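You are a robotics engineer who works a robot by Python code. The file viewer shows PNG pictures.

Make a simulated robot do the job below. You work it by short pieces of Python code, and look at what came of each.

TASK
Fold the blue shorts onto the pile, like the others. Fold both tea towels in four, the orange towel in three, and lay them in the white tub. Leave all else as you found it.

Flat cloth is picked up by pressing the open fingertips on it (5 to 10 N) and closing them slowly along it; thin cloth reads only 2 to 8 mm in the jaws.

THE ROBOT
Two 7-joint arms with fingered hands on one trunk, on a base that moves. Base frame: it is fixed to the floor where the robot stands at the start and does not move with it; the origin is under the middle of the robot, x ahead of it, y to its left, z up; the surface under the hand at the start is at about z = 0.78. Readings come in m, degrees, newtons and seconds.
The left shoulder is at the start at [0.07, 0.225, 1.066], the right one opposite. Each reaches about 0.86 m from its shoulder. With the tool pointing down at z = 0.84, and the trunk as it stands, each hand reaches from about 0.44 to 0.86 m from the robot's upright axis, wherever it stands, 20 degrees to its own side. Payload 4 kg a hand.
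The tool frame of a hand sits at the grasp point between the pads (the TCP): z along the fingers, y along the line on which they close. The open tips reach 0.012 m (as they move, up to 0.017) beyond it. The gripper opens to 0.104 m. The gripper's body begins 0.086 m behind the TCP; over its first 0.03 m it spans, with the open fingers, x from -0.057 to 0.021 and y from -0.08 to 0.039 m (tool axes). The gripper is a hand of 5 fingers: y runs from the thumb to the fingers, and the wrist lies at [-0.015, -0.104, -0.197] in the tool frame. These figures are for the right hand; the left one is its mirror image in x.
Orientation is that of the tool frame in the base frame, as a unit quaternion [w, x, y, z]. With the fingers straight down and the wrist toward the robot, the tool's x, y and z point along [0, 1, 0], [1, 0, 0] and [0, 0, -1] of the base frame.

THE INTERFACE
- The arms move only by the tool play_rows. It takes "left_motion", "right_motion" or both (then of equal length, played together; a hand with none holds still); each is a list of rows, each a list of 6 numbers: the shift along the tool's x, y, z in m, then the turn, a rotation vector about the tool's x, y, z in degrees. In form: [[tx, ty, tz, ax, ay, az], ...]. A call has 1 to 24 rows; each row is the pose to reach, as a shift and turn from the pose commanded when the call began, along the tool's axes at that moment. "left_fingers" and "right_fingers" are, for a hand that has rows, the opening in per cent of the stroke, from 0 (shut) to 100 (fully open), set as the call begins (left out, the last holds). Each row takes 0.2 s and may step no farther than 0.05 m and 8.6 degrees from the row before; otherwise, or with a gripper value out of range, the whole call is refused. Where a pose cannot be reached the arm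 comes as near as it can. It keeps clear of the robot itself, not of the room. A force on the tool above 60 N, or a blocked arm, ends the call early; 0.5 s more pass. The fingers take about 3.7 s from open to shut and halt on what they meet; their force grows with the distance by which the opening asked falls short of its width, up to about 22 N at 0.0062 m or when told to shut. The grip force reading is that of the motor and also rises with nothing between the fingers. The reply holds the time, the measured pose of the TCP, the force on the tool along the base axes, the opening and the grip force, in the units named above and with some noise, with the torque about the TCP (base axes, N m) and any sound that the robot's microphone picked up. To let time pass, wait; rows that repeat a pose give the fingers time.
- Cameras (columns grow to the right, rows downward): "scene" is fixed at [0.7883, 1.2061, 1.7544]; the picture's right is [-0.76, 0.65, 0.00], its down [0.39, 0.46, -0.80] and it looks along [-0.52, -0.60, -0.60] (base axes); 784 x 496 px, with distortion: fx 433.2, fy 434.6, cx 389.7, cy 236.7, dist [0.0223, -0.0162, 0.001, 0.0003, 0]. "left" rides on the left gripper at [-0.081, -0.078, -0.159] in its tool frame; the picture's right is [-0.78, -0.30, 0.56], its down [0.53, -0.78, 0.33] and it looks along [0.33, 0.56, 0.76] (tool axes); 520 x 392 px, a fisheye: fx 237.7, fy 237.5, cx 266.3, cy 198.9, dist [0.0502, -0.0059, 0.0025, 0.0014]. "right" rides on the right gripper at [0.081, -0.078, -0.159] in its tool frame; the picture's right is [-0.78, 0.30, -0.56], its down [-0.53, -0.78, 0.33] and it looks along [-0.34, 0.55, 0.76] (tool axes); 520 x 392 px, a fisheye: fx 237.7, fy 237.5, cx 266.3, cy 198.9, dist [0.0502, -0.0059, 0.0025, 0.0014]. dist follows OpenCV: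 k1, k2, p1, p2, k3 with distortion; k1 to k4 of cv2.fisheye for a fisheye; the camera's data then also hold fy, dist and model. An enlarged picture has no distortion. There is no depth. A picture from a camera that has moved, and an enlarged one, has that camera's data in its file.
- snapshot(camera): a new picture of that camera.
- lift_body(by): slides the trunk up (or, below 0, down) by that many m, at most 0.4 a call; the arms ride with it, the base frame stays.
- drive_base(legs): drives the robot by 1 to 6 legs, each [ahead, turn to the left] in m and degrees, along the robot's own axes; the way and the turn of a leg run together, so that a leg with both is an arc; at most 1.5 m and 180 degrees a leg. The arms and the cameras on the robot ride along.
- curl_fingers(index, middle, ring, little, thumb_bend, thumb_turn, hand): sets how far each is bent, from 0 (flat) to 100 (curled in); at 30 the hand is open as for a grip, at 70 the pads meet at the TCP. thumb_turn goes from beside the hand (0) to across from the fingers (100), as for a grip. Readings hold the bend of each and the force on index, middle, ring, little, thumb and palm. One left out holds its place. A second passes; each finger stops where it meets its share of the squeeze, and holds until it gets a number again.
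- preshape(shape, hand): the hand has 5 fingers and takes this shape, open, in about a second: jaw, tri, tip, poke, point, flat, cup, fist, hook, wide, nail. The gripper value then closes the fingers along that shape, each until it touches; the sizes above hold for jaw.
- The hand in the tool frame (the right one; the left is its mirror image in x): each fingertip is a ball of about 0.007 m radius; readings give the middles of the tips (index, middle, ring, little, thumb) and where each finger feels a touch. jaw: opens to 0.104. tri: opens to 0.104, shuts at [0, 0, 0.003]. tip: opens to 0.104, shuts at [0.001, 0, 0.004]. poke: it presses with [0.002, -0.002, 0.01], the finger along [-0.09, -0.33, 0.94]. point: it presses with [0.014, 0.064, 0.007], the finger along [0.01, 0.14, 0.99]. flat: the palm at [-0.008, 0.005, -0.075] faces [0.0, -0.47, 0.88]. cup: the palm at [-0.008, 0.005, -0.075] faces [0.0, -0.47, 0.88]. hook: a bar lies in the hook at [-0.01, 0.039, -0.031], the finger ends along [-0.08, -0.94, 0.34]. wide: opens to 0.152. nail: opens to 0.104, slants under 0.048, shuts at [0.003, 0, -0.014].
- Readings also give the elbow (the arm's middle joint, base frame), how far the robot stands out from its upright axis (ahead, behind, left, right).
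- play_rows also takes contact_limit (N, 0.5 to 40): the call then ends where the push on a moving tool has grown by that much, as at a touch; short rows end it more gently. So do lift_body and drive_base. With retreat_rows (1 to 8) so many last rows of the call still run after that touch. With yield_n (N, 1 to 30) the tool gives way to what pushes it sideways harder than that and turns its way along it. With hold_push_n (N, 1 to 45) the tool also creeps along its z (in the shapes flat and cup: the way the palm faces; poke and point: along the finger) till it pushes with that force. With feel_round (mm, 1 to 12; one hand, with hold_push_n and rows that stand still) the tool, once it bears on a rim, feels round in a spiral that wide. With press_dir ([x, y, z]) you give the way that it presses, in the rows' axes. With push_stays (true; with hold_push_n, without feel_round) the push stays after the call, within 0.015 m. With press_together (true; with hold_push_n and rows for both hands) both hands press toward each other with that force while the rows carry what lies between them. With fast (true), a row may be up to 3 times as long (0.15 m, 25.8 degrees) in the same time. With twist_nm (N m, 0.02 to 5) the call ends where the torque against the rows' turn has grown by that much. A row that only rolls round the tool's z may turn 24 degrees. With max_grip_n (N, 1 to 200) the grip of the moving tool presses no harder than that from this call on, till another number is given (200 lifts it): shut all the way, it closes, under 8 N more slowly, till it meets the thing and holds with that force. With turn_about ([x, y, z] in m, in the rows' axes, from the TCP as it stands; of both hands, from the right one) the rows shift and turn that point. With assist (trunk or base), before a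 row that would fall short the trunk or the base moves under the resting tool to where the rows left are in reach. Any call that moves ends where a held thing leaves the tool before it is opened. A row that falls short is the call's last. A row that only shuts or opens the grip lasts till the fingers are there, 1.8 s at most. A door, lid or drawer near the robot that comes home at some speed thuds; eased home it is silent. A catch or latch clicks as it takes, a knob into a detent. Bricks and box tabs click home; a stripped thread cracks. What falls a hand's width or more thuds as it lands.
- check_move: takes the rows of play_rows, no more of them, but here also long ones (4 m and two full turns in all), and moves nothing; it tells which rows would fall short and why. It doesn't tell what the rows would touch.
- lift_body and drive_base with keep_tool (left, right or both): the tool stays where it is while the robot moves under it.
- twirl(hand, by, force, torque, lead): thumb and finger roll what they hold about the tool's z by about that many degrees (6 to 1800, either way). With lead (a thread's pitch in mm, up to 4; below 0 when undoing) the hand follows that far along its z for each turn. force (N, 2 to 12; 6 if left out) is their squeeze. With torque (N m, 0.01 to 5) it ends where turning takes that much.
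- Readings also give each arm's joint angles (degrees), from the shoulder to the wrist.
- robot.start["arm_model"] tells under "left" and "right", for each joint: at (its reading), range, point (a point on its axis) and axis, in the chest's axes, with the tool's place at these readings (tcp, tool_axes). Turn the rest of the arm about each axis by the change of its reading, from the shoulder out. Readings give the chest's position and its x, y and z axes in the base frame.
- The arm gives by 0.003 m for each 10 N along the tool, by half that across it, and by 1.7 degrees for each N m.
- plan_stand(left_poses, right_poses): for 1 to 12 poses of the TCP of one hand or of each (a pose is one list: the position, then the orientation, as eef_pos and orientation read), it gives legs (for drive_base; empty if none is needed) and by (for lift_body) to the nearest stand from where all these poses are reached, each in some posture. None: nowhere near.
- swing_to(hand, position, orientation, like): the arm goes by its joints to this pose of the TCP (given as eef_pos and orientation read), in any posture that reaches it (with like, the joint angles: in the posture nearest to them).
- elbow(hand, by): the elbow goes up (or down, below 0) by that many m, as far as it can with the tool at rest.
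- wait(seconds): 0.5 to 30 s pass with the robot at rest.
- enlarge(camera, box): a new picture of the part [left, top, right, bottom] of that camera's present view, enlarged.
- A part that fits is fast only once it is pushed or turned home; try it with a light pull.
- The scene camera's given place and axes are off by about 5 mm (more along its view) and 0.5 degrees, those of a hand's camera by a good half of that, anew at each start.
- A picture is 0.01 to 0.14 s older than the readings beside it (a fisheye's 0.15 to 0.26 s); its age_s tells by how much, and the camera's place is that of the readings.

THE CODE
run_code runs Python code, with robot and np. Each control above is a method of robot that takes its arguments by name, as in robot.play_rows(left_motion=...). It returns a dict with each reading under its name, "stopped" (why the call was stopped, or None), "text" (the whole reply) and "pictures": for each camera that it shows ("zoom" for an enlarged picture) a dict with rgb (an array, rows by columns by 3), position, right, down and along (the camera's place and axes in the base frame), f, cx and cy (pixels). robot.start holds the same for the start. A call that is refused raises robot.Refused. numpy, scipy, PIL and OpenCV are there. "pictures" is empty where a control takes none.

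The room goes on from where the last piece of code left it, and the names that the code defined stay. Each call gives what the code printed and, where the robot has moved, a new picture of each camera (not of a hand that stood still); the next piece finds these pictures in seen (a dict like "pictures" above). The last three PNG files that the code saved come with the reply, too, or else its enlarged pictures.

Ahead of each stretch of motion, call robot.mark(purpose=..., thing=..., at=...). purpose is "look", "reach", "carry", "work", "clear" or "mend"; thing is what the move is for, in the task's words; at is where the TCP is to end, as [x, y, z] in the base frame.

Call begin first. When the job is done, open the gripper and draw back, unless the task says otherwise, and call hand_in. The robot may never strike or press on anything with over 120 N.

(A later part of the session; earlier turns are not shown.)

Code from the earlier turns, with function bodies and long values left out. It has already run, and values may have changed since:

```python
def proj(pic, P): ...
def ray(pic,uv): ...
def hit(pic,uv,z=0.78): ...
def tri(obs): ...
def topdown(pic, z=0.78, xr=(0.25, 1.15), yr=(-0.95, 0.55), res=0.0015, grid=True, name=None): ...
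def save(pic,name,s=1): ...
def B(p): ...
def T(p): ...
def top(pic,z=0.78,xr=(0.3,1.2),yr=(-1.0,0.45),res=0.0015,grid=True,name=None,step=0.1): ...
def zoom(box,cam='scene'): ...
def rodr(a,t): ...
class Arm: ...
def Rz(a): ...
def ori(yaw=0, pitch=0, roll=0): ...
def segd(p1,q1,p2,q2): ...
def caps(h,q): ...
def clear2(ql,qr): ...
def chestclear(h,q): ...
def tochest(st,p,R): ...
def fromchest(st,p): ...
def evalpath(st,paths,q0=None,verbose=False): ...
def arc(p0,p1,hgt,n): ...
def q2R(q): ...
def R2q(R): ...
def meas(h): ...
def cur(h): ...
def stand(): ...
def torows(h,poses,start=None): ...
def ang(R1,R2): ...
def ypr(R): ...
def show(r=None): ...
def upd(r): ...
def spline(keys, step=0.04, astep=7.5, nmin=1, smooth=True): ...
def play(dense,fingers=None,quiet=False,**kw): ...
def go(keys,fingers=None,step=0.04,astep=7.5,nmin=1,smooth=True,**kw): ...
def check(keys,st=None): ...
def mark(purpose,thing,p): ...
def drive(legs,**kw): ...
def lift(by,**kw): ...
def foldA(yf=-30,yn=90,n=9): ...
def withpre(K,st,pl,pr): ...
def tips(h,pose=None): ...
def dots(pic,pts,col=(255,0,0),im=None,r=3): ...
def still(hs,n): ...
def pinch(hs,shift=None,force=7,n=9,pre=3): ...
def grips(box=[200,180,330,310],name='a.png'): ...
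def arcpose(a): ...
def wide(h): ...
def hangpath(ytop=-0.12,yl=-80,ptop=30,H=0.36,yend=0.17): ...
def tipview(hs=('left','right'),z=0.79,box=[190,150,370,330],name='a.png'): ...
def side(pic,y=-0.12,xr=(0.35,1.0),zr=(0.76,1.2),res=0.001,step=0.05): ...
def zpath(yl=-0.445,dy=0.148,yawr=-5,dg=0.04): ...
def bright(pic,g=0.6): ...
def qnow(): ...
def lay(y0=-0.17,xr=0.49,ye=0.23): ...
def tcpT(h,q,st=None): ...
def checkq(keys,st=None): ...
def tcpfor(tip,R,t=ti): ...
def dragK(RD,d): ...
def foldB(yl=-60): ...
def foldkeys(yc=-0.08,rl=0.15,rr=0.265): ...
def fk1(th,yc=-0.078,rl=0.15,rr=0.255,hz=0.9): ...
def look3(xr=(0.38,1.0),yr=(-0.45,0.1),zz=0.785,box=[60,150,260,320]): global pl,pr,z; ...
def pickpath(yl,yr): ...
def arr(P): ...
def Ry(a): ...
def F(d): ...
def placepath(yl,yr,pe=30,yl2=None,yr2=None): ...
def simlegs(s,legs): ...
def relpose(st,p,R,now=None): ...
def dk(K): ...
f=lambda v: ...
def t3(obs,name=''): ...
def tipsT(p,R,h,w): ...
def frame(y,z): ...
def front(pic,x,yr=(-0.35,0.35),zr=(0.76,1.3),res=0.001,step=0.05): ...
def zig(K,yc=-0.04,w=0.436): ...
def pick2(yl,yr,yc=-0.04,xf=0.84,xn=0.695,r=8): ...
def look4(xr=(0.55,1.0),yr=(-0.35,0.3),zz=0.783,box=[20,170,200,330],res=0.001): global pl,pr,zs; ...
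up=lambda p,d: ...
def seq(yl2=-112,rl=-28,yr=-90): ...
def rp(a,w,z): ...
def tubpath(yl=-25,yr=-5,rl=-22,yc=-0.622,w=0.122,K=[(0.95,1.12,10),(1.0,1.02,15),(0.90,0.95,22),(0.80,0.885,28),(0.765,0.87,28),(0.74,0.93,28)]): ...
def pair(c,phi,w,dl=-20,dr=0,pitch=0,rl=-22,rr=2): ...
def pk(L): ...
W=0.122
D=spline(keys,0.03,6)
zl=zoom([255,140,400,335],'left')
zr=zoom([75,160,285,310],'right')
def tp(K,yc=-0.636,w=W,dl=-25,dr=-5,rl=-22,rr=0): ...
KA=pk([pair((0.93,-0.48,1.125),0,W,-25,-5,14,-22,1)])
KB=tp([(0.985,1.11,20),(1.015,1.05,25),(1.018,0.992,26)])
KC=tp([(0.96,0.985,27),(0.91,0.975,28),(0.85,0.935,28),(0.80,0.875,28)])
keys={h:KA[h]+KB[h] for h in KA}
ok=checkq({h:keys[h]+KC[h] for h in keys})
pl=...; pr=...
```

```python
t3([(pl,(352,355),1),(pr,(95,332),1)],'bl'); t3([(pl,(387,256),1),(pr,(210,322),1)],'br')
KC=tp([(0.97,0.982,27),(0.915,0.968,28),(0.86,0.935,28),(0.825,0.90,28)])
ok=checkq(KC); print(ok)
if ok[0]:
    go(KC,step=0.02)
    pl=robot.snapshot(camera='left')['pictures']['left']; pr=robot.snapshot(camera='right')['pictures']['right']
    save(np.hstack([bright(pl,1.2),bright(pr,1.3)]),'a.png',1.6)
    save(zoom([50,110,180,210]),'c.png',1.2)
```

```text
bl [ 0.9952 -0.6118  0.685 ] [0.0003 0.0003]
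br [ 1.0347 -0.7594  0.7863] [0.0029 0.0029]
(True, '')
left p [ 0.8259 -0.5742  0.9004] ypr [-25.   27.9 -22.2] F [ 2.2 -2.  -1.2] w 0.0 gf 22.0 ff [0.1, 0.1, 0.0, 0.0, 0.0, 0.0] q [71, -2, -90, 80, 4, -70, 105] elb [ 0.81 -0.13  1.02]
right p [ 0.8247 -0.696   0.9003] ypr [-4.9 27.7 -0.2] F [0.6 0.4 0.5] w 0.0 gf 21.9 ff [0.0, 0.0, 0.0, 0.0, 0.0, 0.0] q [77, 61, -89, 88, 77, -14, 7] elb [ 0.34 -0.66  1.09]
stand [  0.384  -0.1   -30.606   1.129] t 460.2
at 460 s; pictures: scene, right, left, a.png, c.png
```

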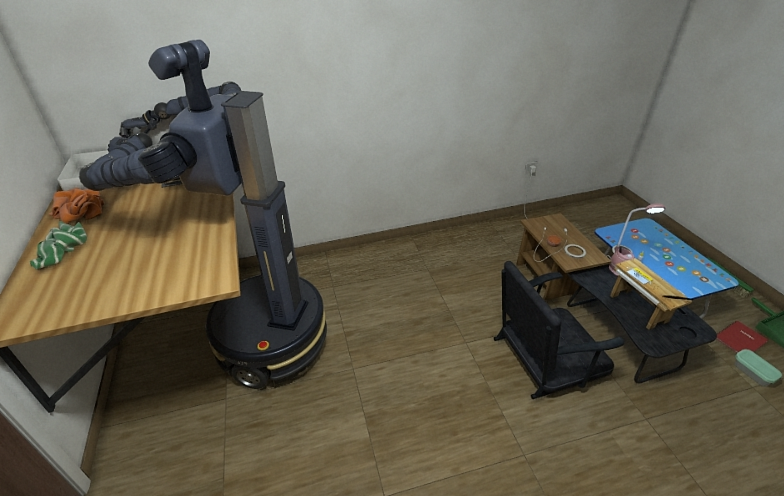

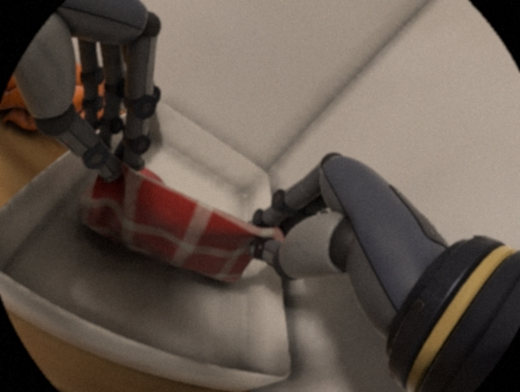

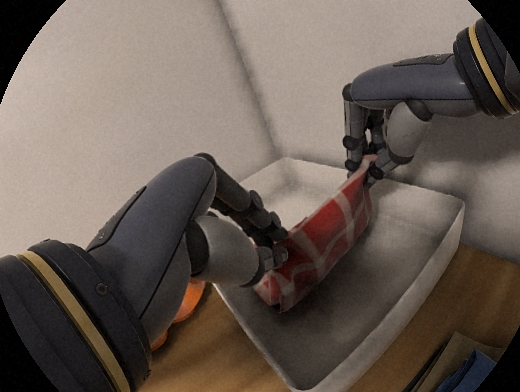

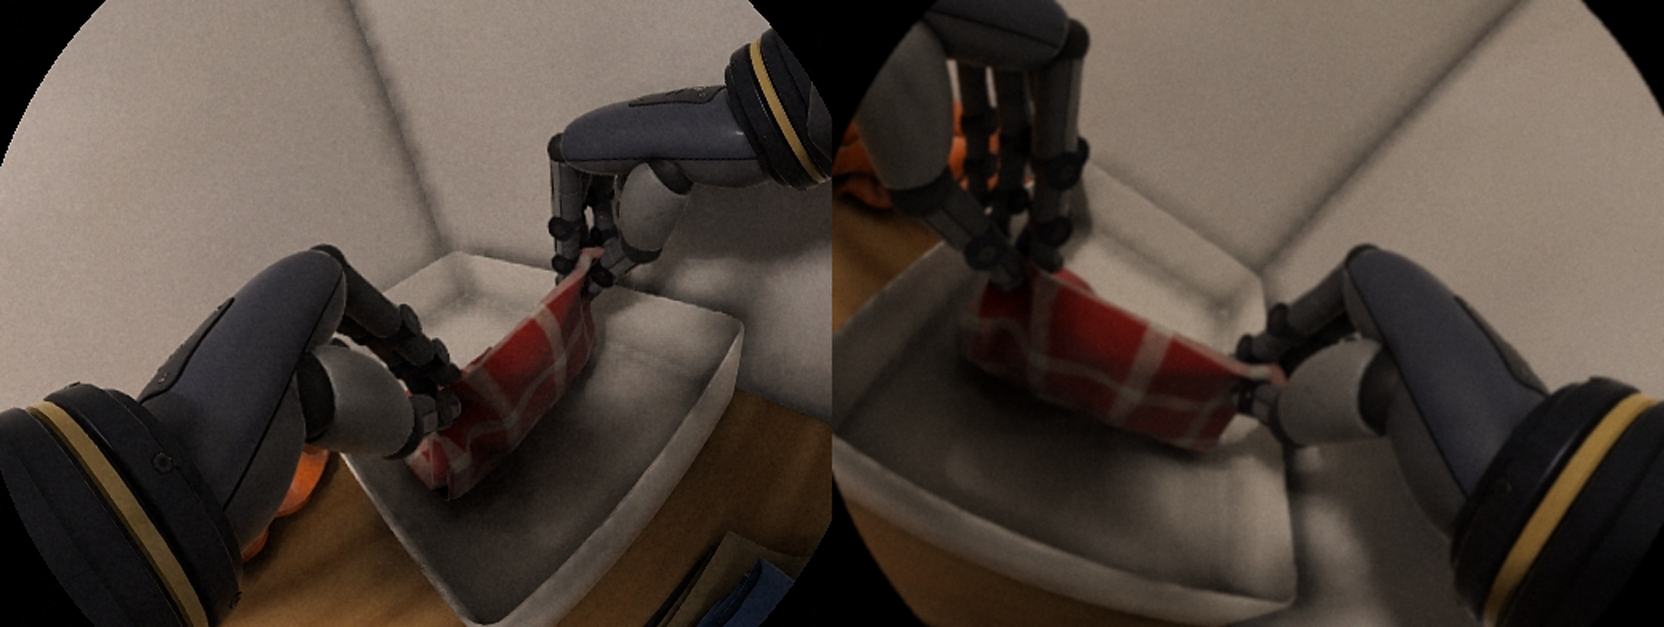

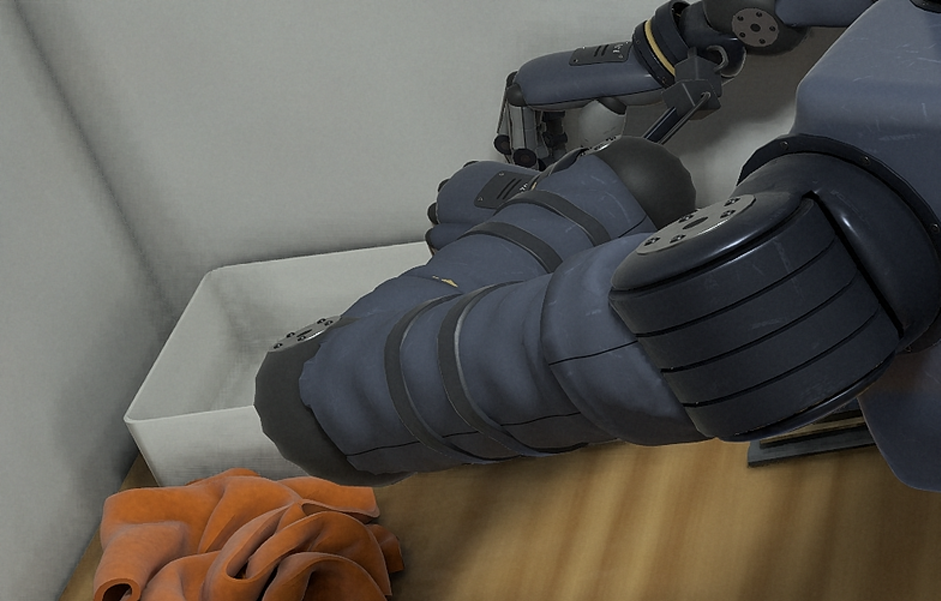

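```python
zl=zoom([240,170,390,320],'left'); zr=zoom([70,140,270,300],'right')
save(np.hstack([bright(zl,1.6),bright(zr,1.7)]),'a.png',1.6)
print(T(pl['position']),T(pr['position']))
for uv in [(160,182),(150,172),(200,203),(250,228)]: print(uv,T(hit(pr,uv,0.80)).round(3),T(hit(pr,uv,0.788)).round(3))
print(tips('left'),tips('right'))
```

```text
[ 0.681  -0.5246  1.0204] [ 0.6894 -0.6031  1.0049]
(160, 182) [ 0.962 -0.604  0.8  ] [ 0.978 -0.604  0.788]
(150, 172) [ 0.97  -0.585  0.8  ] [ 0.987 -0.584  0.788]
(200, 203) [ 0.966 -0.669  0.8  ] [ 0.983 -0.673  0.788]
(250, 228) [ 0.973 -0.76   0.8  ] [ 0.99  -0.769  0.788]
[[ 0.828  -0.5828  0.9017]
 [ 0.8382 -0.5714  0.8962]
 [ 0.8406 -0.5535  0.891 ]
 [ 0.8478 -0.5361  0.8976]
 [ 0.8208 -0.5709  0.8926]] [[ 0.8341 -0.6861  0.8995]
 [ 0.8284 -0.708   0.8979]
 [ 0.8226 -0.7225  0.9001]
 [ 0.8171 -0.7388  0.9123]
 [ 0.8216 -0.6943  0.8954]]
at 460 s; pictures: a.png
```

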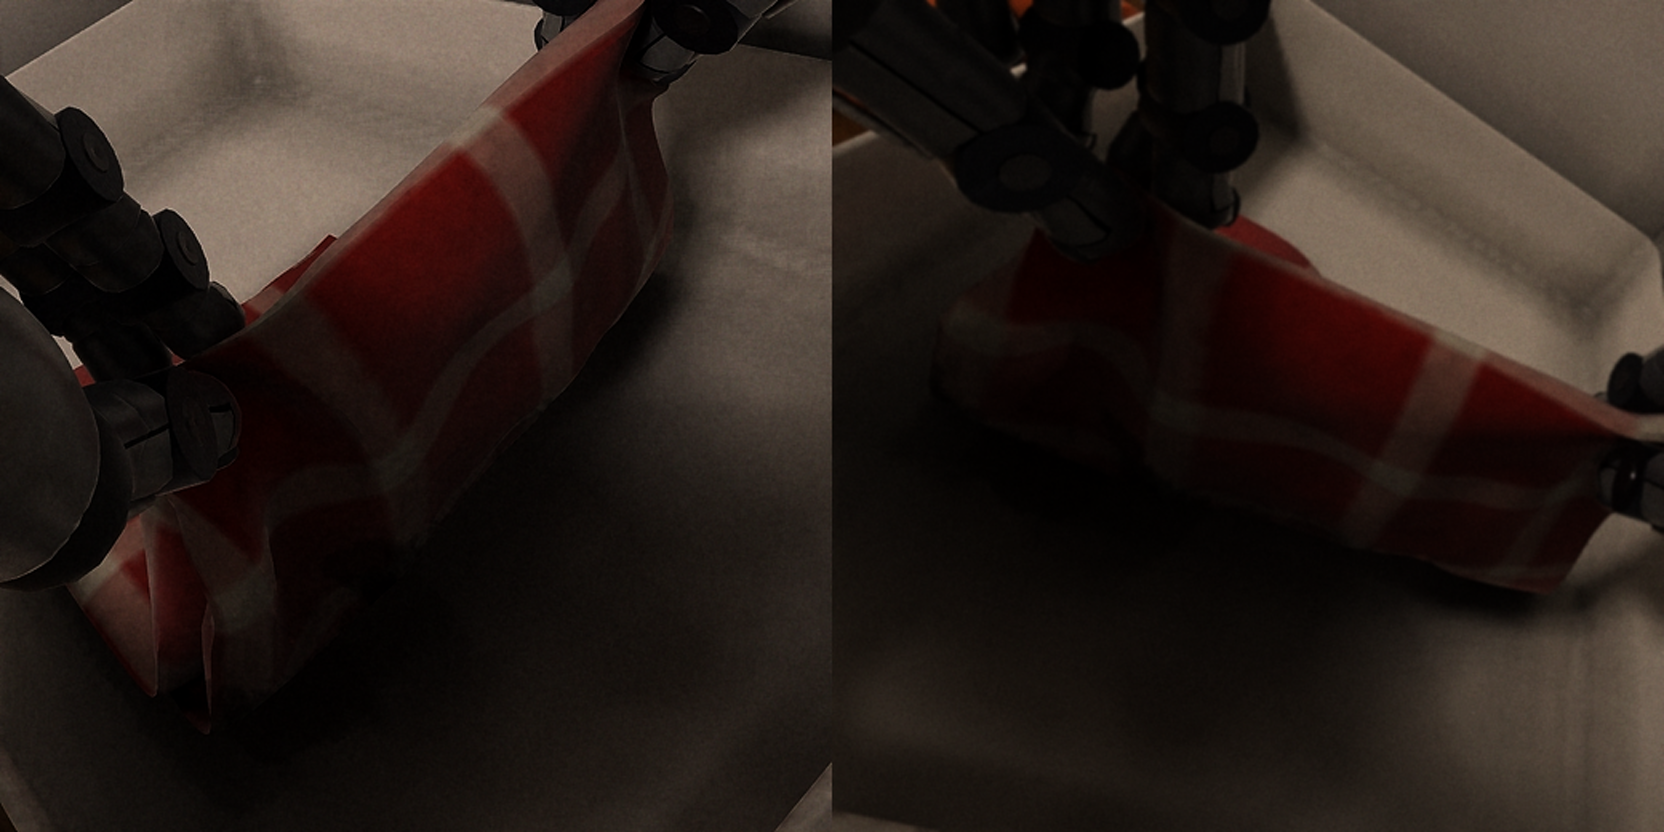

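```python
def handpts(h,p,R,w=0.0):
    o=w/2
    S=[((0,-0.008-o,0.003),0.008),((0,-0.022-o*0.9,-0.014),0.011),((0,-0.036-o*0.6,-0.04),0.012),((0,-0.05-o*0.3,-0.065),0.019),((-0.015,-0.062,-0.095),0.02),((-0.015,-0.075,-0.14),0.035),((-0.015,-0.104,-0.197),0.045),
       ((-0.042,0.01+o,-0.012),0.008),((-0.045,0.028+o*0.7,-0.035),0.011),((-0.046,0.036+o*0.4,-0.06),0.011),((-0.045,0.02,-0.09),0.013),((-0.045,-0.03,-0.11),0.013),((-0.027,0.008+o,0),0.008),((-0.028,0.025+o*0.8,-0.02),0.011),((0.006,0.007+o,0.004),0.008),((0.008,0.028+o*0.8,-0.02),0.011)]
    P=np.array([s[0] for s in S],float); r=np.array([s[1] for s in S])
    if h=='left': P[:,0]*=-1
    return np.array(p)+P@R.T,r
def tubclear(h,p,R,w=0.0):
    P,r=handpts(h,p,R,w); best=(9,None)
    for i,(q,rr) in enumerate(zip(P,r)):
        dz=max(0,q[2]-0.857)
        for nm,d in (('near',np.hypot(q[0]-0.736,max(0,q[1]+0.517))),('left',np.hypot(q[1]+0.518,max(0,0.736-q[0]))),('right',np.hypot(q[1]+0.757,max(0,0.736-q[0])))):
            c=np.hypot(d,dz)-rr
            if c<best[0]: best=(round(c,4),nm,i)
    return best
for x,z,p,yc,dl,rl,dr,rr in [(0.79,0.86,28,-0.636,-25,-22,-5,0),(0.79,0.845,20,-0.636,-25,-22,-5,0),(0.79,0.83,10,-0.636,-25,-22,-5,0),(0.79,0.83,10,-0.634,-40,-10,0,0),(0.785,0.82,5,-0.634,-45,-5,0,0),(0.785,0.835,12,-0.636,-35,-14,0,0)]:
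    L,Rr=pair((x,yc,z),0,W,dl,dr,p,rl,rr)
    print((x,z,p,yc,dl,rl,dr),tubclear('left',*L,0.02),tubclear('right',*Rr,0.02),checkq({'left':[L],'right':[Rr]})[0])
```

```text
(0.79, 0.86, 28, -0.636, -25, -22, -5) (np.float64(0.0074), 'near', 2) (np.float64(0.0067), 'near', 2) True
(0.79, 0.845, 20, -0.636, -25, -22, -5) (np.float64(0.0036), 'near', 2) (np.float64(-0.0007), 'near', 2) True
(0.79, 0.83, 10, -0.636, -25, -22, -5) (np.float64(0.0052), 'near', 2) (np.float64(-0.0042), 'near', 2) True
(0.79, 0.83, 10, -0.634, -40, -10, 0) (np.float64(0.0072), 'left', 2) (np.float64(-0.0044), 'near', 2) True
(0.785, 0.82, 5, -0.634, -45, -5, 0) (np.float64(0.0058), 'left', 3) (np.float64(-0.0083), 'near', 2) True
(0.785, 0.835, 12, -0.636, -35, -14, 0) (np.float64(0.004), 'near', 2) (np.float64(-0.0036), 'near', 2) True
at 460 s; pictures: scene
```

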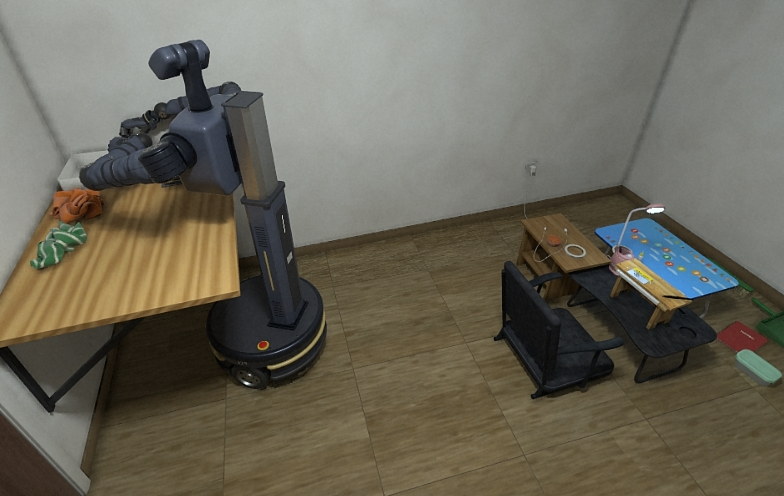

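```python
K=tp([(0.803,0.873,25),(0.792,0.853,22)],yc=-0.634)
r=go(K,step=0.012,contact_limit=7)
if not r['stopped']:
    mark('clear','red tea towel',(0.80,-0.56,0.98))
    play(still(['left','right'],4),fingers={'left':20,'right':20},quiet=True)
    K=tp([(0.785,0.875,22),(0.785,0.92,18),(0.81,0.985,8)],yc=-0.632,w=0.128)
    print(checkq(K)); go(K,step=0.025)
    pl=robot.snapshot(camera='left')['pictures']['left']; pr=robot.snapshot(camera='right')['pictures']['right']
    save(np.hstack([bright(pl,1.3),bright(pr,1.5)]),'a.png',1.6)
```

```text
left p [ 0.7935 -0.5722  0.8537] ypr [-24.8  22.1 -22.1] F [ 2.  -2.4 -1.1] w 0.0 gf 22.1 ff [0.1, 0.0, 0.1, 0.0, 0.1, 0.1] q [66, -4, -90, 79, 5, -71, 106] elb [ 0.79 -0.13  1.  ]
right p [ 0.7917 -0.6948  0.8527] ypr [-5.2 21.9  0. ] F [0.9 1.5 0.4] w 0.0 gf 22.3 ff [0.1, 0.0, 0.0, 0.1, 0.0, 0.1] q [74, 63, -91, 89, 77, -16, 6] elb [ 0.32 -0.66  1.08]
stand [  0.384  -0.1   -30.606   1.129] t 463.0
(True, '')
left p [ 0.8113 -0.5668  0.9861] ypr [-25.1   7.9 -22.2] F [ 0.8 -1.9 -1.3] w 0.0221 gf 0.1 ff [0.0, 0.0, 0.1, 0.0, 0.0, 0.1] q [89, -2, -85, 79, 43, -73, 98] elb [ 0.83 -0.14  1.12]
right p [ 0.8103 -0.6949  0.9863] ypr [-5.1  7.9  0.1] F [ 0.3 -1.1  0.6] w 0.0211 gf 0.0 ff [0.0, 0.1, 0.0, 0.0, 0.0, 0.1] q [92, 55, -86, 82, 89, -50, 2] elb [ 0.37 -0.66  1.14]
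stand [  0.384  -0.1   -30.606   1.13 ] t 466.4
at 466 s; pictures: scene, right, left, a.png
```

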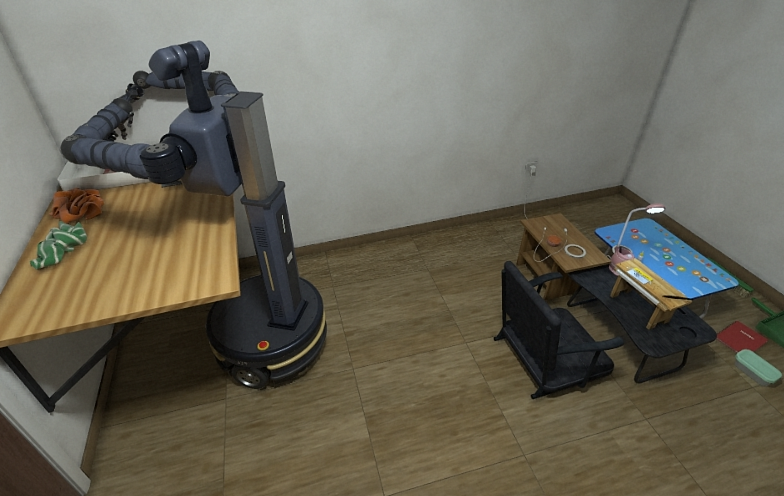

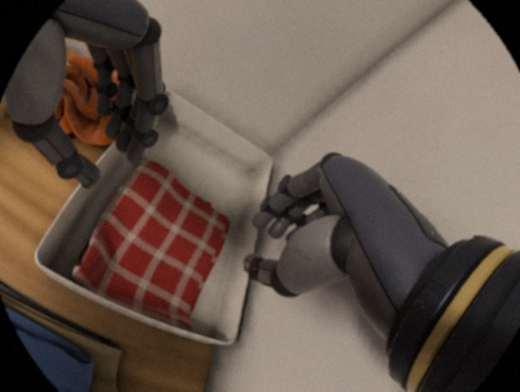

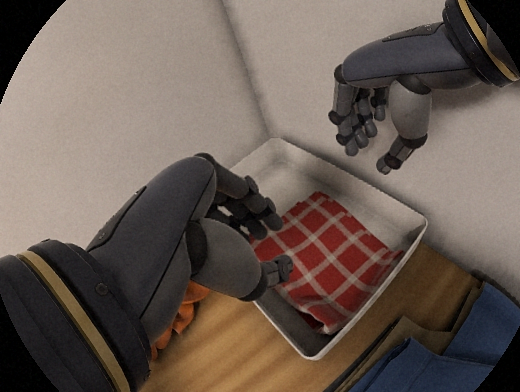

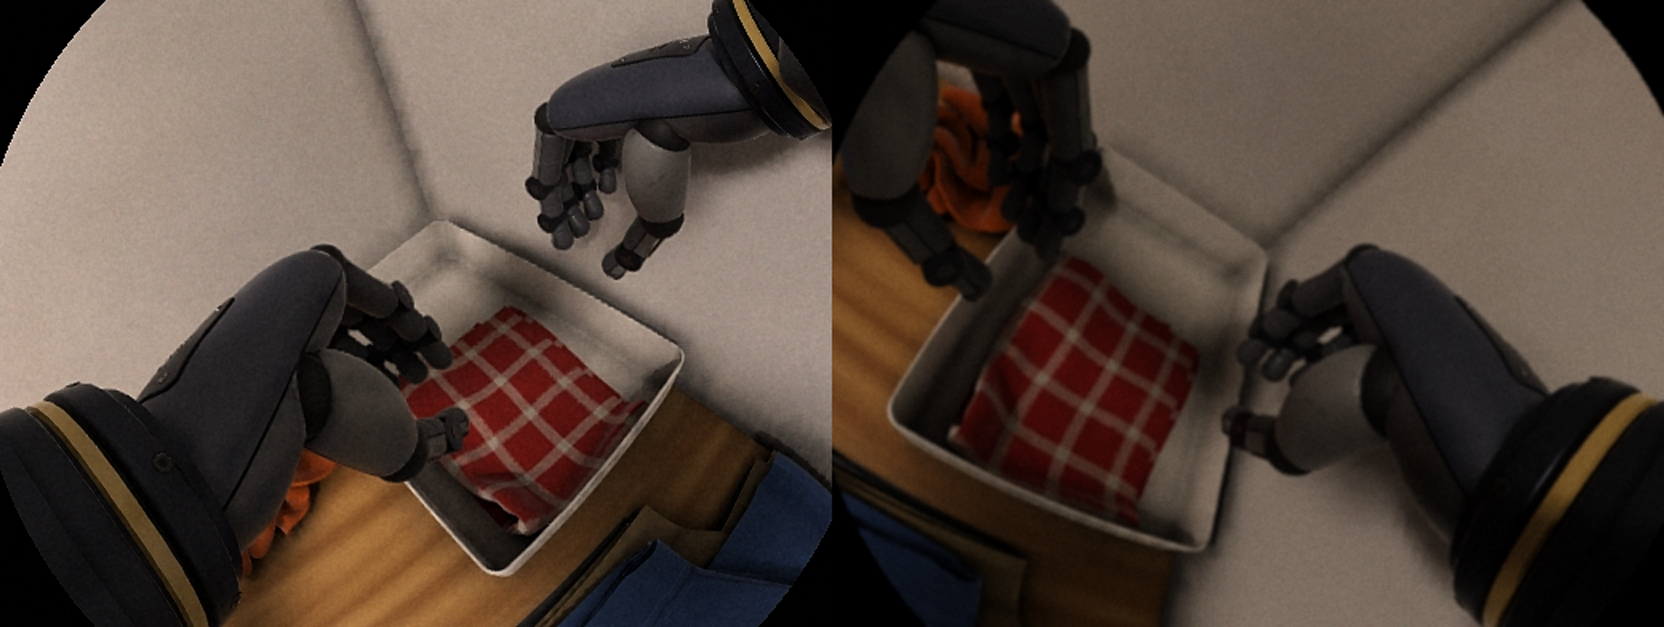

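```python
zl=zoom([250,180,430,350],'left'); zr=zoom([60,150,250,345],'right')
save(np.hstack([bright(zl,1.6),bright(zr,1.9)]),'a.png',1.6)
save(np.hstack([top(pl,0.795,(0.68,1.1),(-0.8,-0.47),0.0006,step=0.05),top(bright(pr,1.3) if False else pr,0.795,(0.68,1.1),(-0.8,-0.47),0.0006,step=0.05)]),'b.png')
```

```text
at 466 s; pictures: a.png, b.png
```

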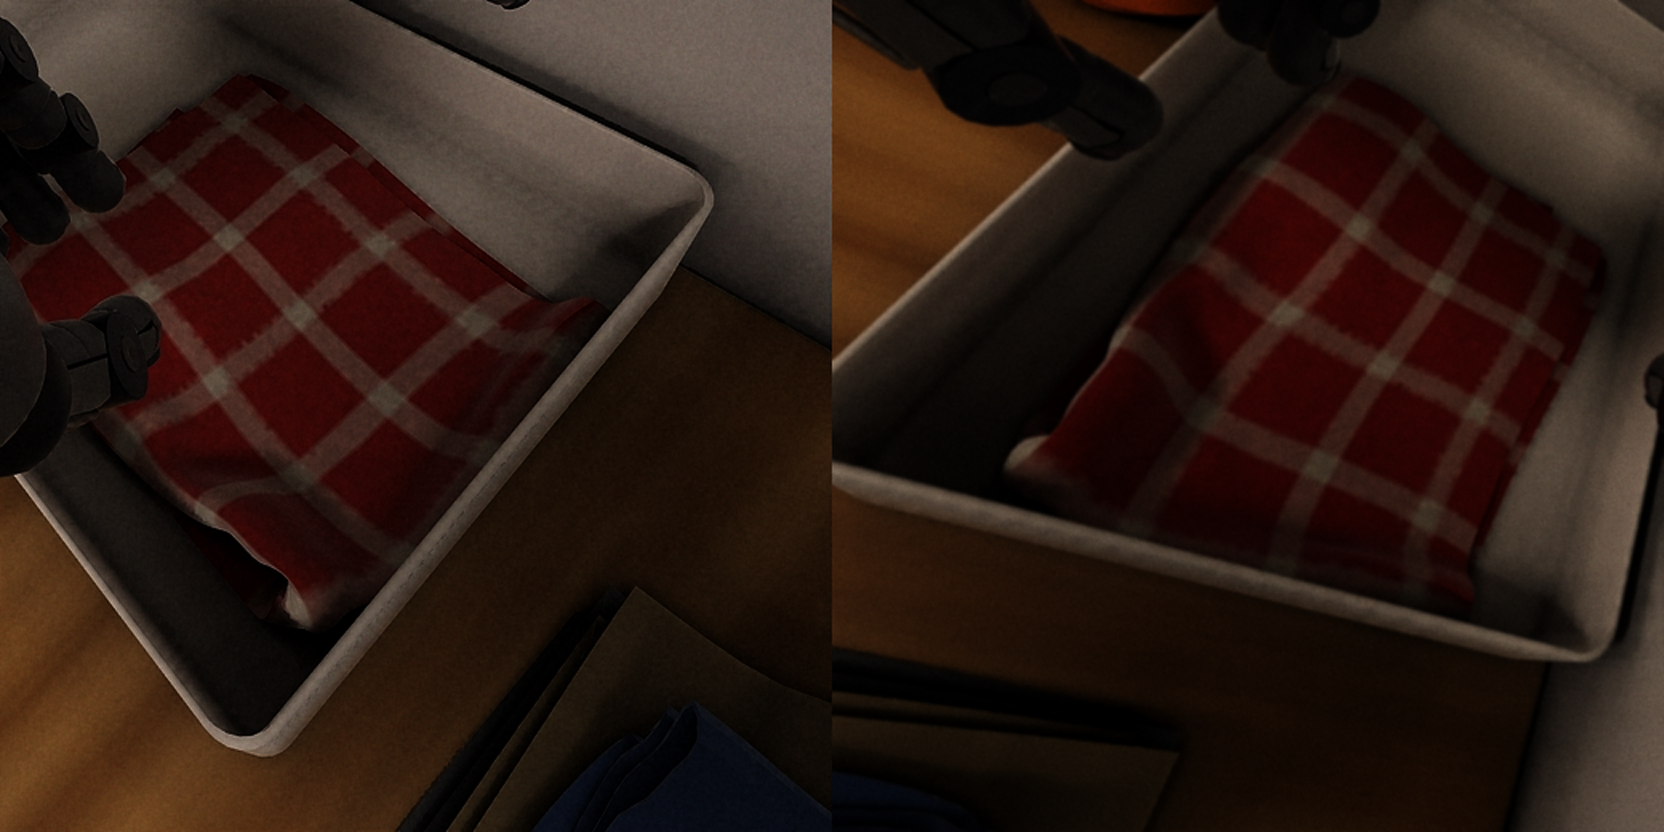

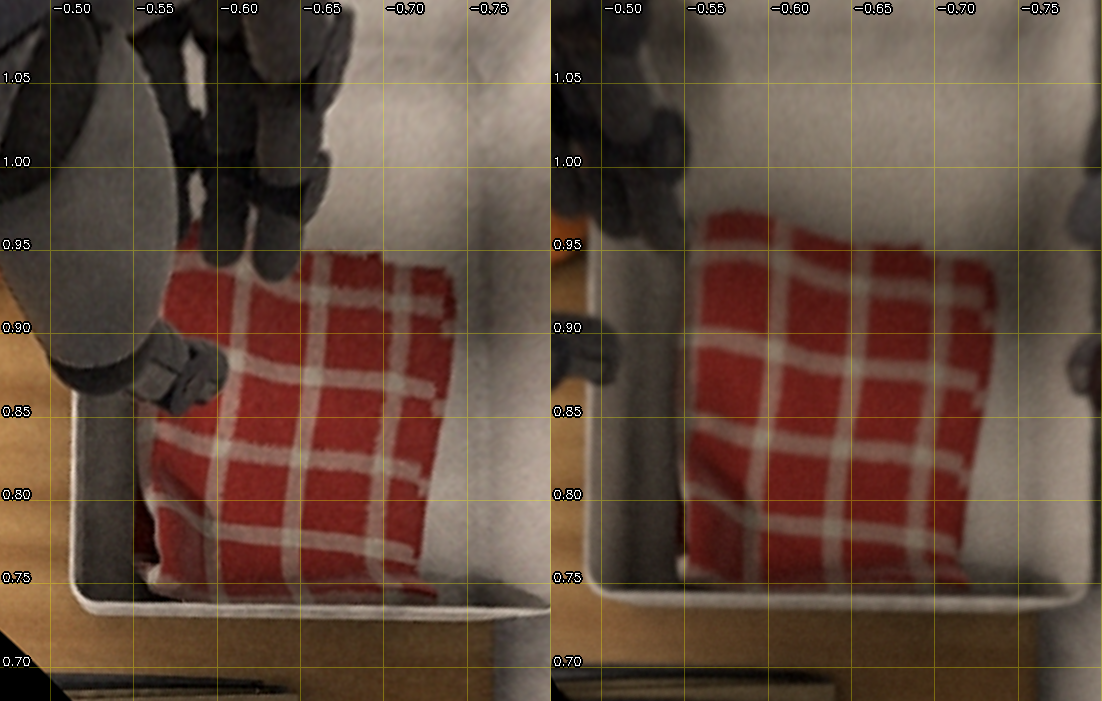

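```python
ST=(0.384,-0.10,8,1.13)
mark('reach','green tea towel',(0.93,-0.08,0.82))
keys={'left':[relpose(ST,(0.91,0.05,0.96),ori(-15,5))],'right':[relpose(ST,(0.91,-0.27,0.96),ori(20,5))]}
print({h:(k[0][0].round(3),ypr(k[0][1])) for h,k in keys.items()})
ok=checkq(keys); print(ok)
if ok[0]:
    go(keys,fingers={'left':32,'right':32},quiet=True)
    drive([[0,38.6]])
```

```text
{'left': (array([ 0.889, -0.311,  0.96 ]), array([-53.6,   5. ,  -0. ])), 'right': (array([ 0.689, -0.561,  0.96 ]), array([-18.6,   5. ,  -0. ]))}
(True, '')
left p [0.9101 0.0509 0.9609] ypr [-15.    5.   -0.2] F [ 1.2  0.3 -0.5] w 0.0343 gf 0.1 ff [0.0, 0.0, 0.0, 0.0, 0.1, 0.0] q [93, 42, -90, 115, 59, -65, 58] elb [0.65 0.37 1.14]
right p [ 0.9097 -0.2684  0.9605] ypr [19.9  4.9  0. ] F [0.  0.2 0.2] w 0.032 gf 0.0 ff [0.0, 0.1, 0.0, 0.0, 0.0, 0.0] q [94, 70, -91, 128, 61, -64, 53] elb [ 0.65 -0.6   1.14]
stand [ 0.384 -0.101  8.043  1.127] t 471.5
at 471 s; pictures: scene, right, left
```

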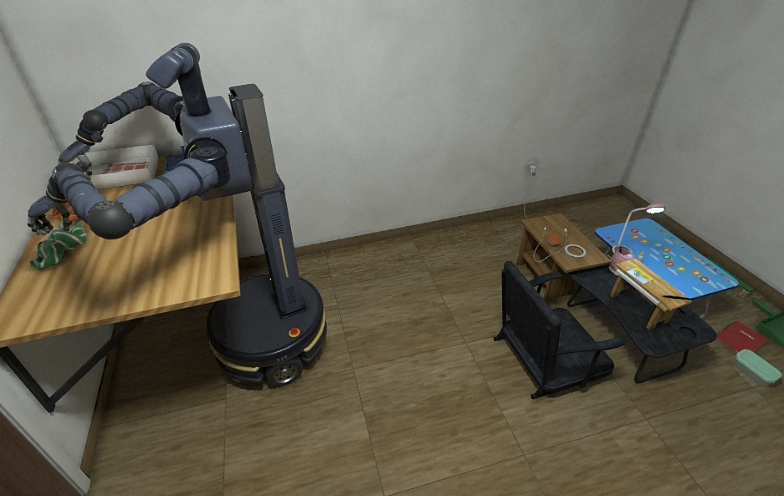

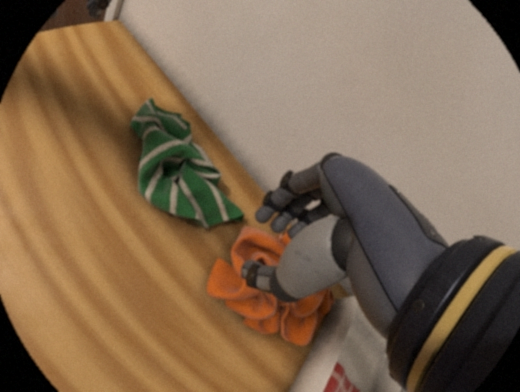

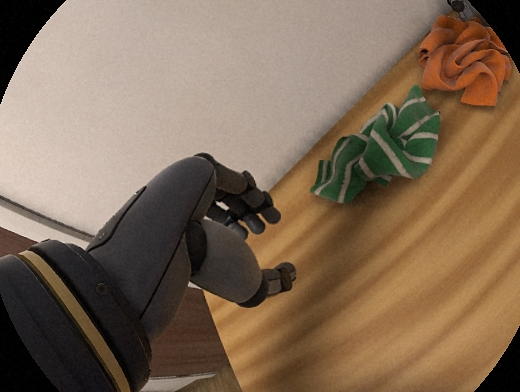

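```python
zl=zoom([305,78,450,212],'left'); zr=zoom([120,92,255,238],'right'); zs=zoom([22,215,95,275])
save(bright(zl,1.3),'a.png',2.2); save(bright(zr,1.3),'b.png',2.2); save(bright(zs,1.1),'c.png',1.4)
```

```text
at 471 s; pictures: a.png, b.png, c.png
```

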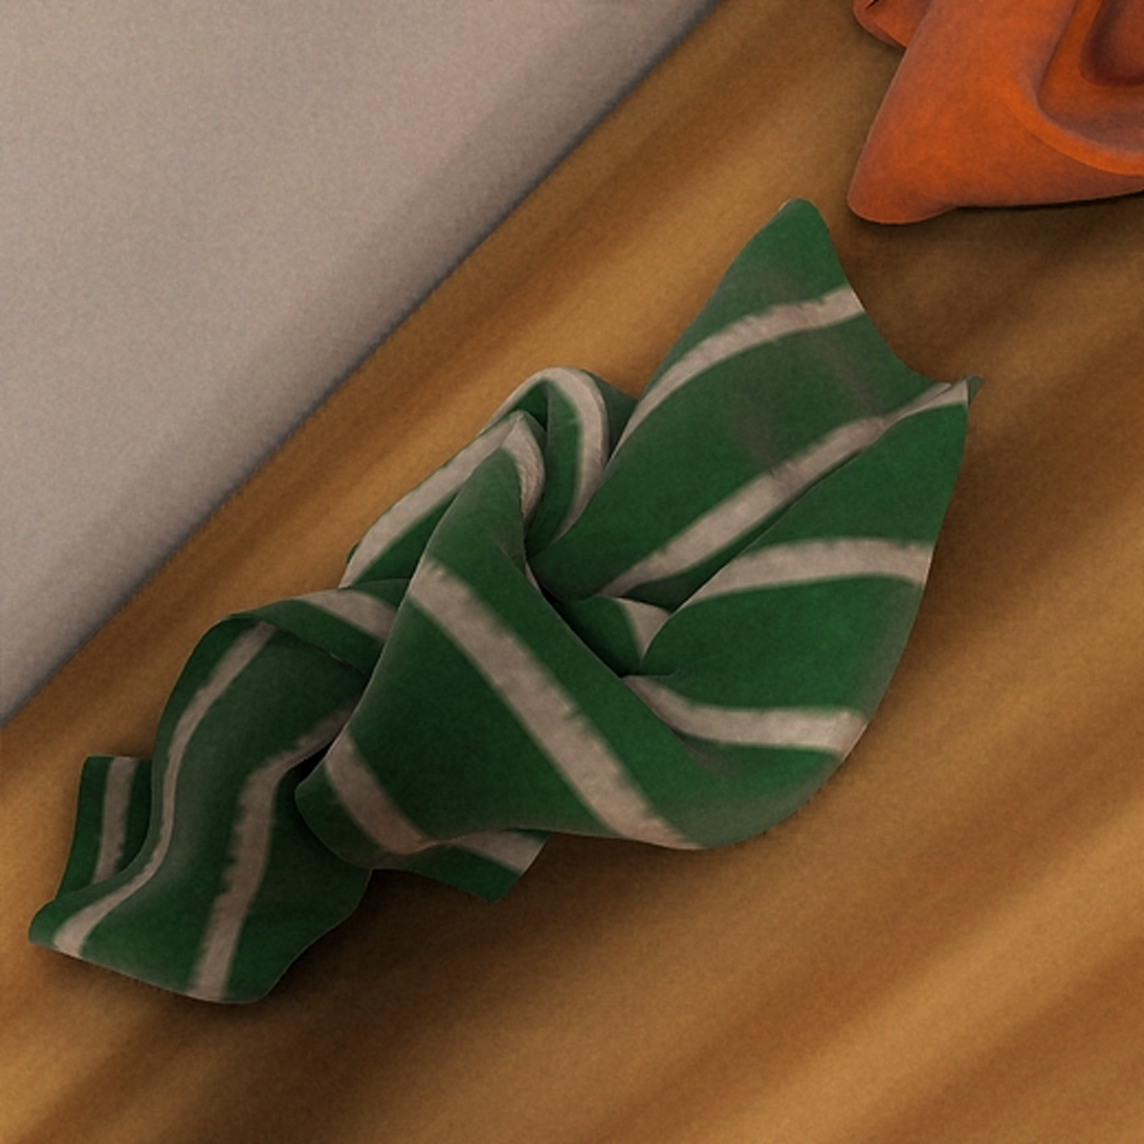

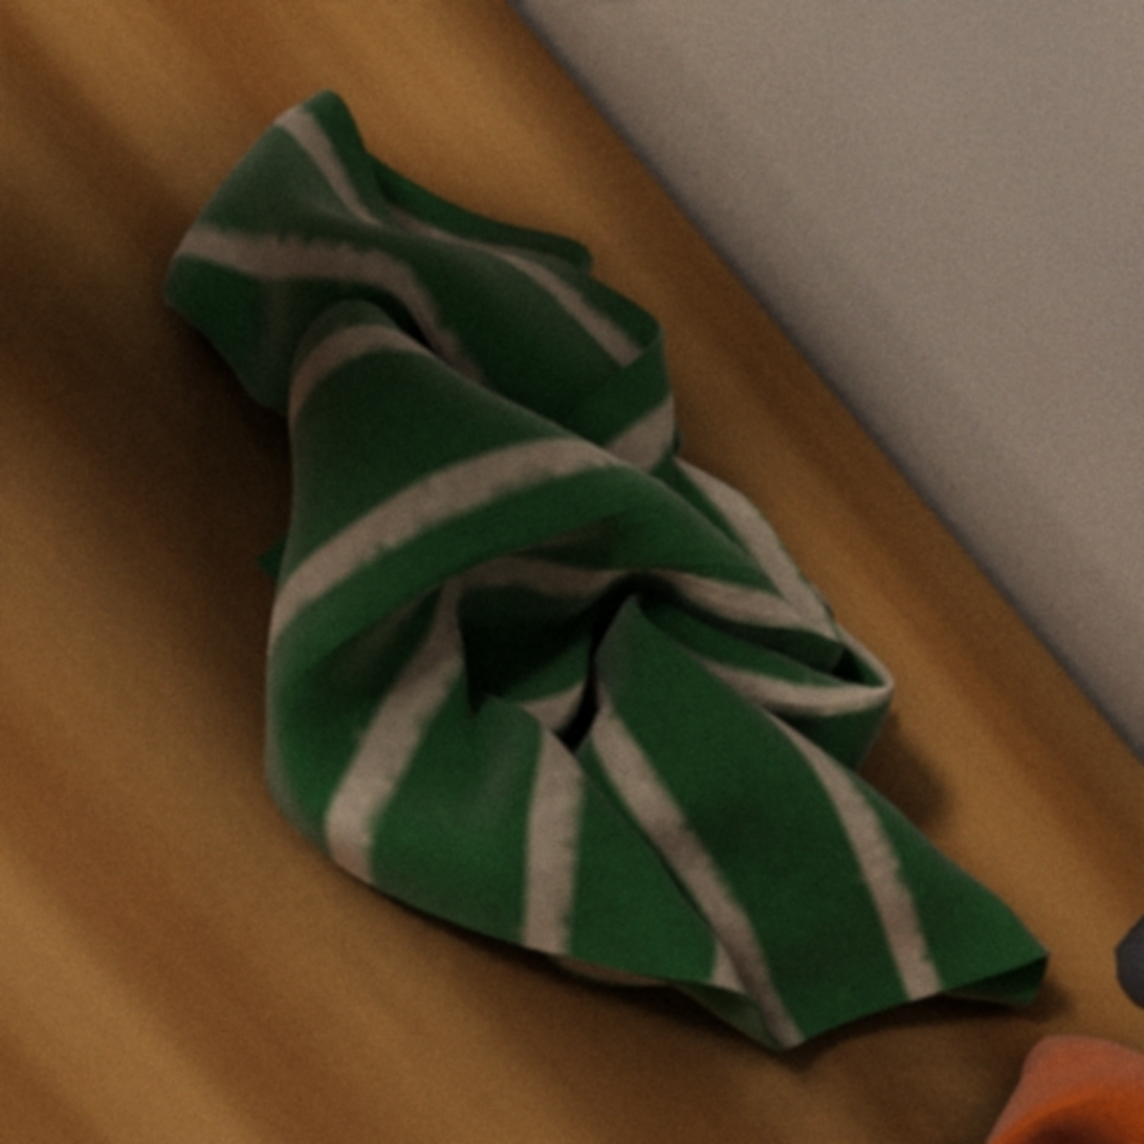

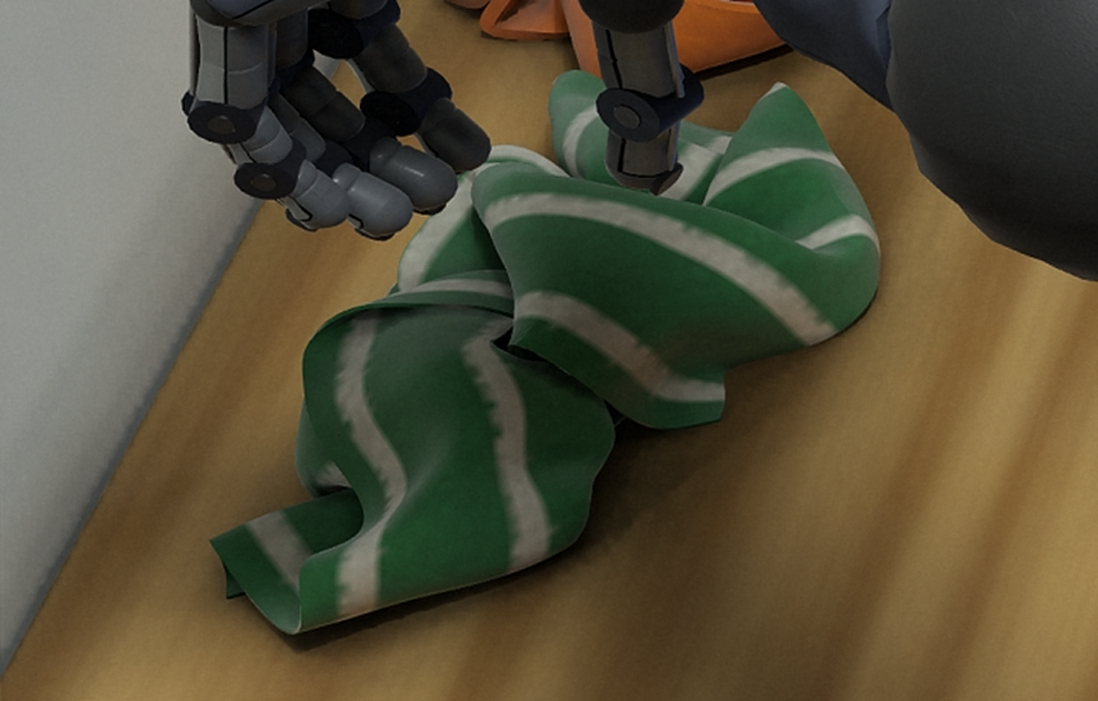

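```python
G1=t3([(zl,(500,901),2.2),(zr,(259,565),2.2),(zs,(722,420),1.4)],'G1')
t3([(zl,(500,901),2.2),(zs,(722,420),1.4)],'G1 ls')
t3([(zl,(538,855),2.2),(zs,(724,392),1.4)],'stripe at perp edge')
t3([(zl,(550,833),2.2),(zs,(725,372),1.4)],'perp edge end')
t3([(zl,(415,845),2.2),(zs,(655,372),1.4)],'stripe kink')
t3([(zl,(375,868),2.2),(zs,(632,418),1.4)],'edge kink')
t3([(zl,(297,792),2.2),(zs,(510,345),1.4)],'edge top')
t3([(zl,(85,758),2.2),(zs,(211,540),1.4)],'left fold far')
t3([(zl,(30,935),2.2),(zs,(297,600),1.4)],'left fold near')
t3([(zl,(690,848),2.2),(zs,(822,335),1.4)],'2nd stripe low')
t3([(zl,(797,200),2.2),(zr,(1045,960),2.2)],'right far tip')
t3([(zl,(965,390),2.2),(zr,(725,965),2.2),(zs,(778,88),1.4)],'right near tip')
print(T(hit(zs,(227/1.4,597/1.4),0.782)))
save(np.hstack([top(zl,0.79,(0.88,1.12),(-0.28,0.03),0.0004,step=0.05),top(zr,0.79,(0.88,1.12),(-0.28,0.03),0.0004,step=0.05)]),'a.png')
save(bright(zoom([52,238,82,262]),1.4),'b.png',1.3); save(bright(zoom([350,160,400,205],'left'),1.6),'c.png',1.6)
```

```text
G1 [ 0.9588 -0.0857  0.7824] [0.0023 0.0035 0.0025]
G1 ls [ 0.9593 -0.0887  0.7782] [0.0004 0.0004]
stripe at perp edge [ 0.9614 -0.1032  0.7786] [0.0002 0.0002]
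perp edge end [ 0.961  -0.1081  0.7827] [0.0007 0.0007]
stripe kink [ 0.9686 -0.0817  0.805 ] [0.0035 0.0035]
edge kink [ 0.9768 -0.0738  0.7956] [0.0036 0.0036]
edge top [ 0.9912 -0.0706  0.8288] [0.0005 0.0005]
left fold far [ 1.0775 -0.0507  0.7939] [0.0013 0.0013]
left fold near [ 1.0391 -0.0002  0.8013] [0.0004 0.0004]
2nd stripe low [ 0.9369 -0.1225  0.7803] [0.0006 0.0006]
right far tip [ 1.025  -0.2595  0.8146] [0.0013 0.0013]
right near tip [ 0.9549 -0.215   0.8199] [0.0042 0.0048 0.0038]
[ 1.0735 -0.0364  0.782 ]
at 471 s; pictures: a.png, b.png, c.png
```

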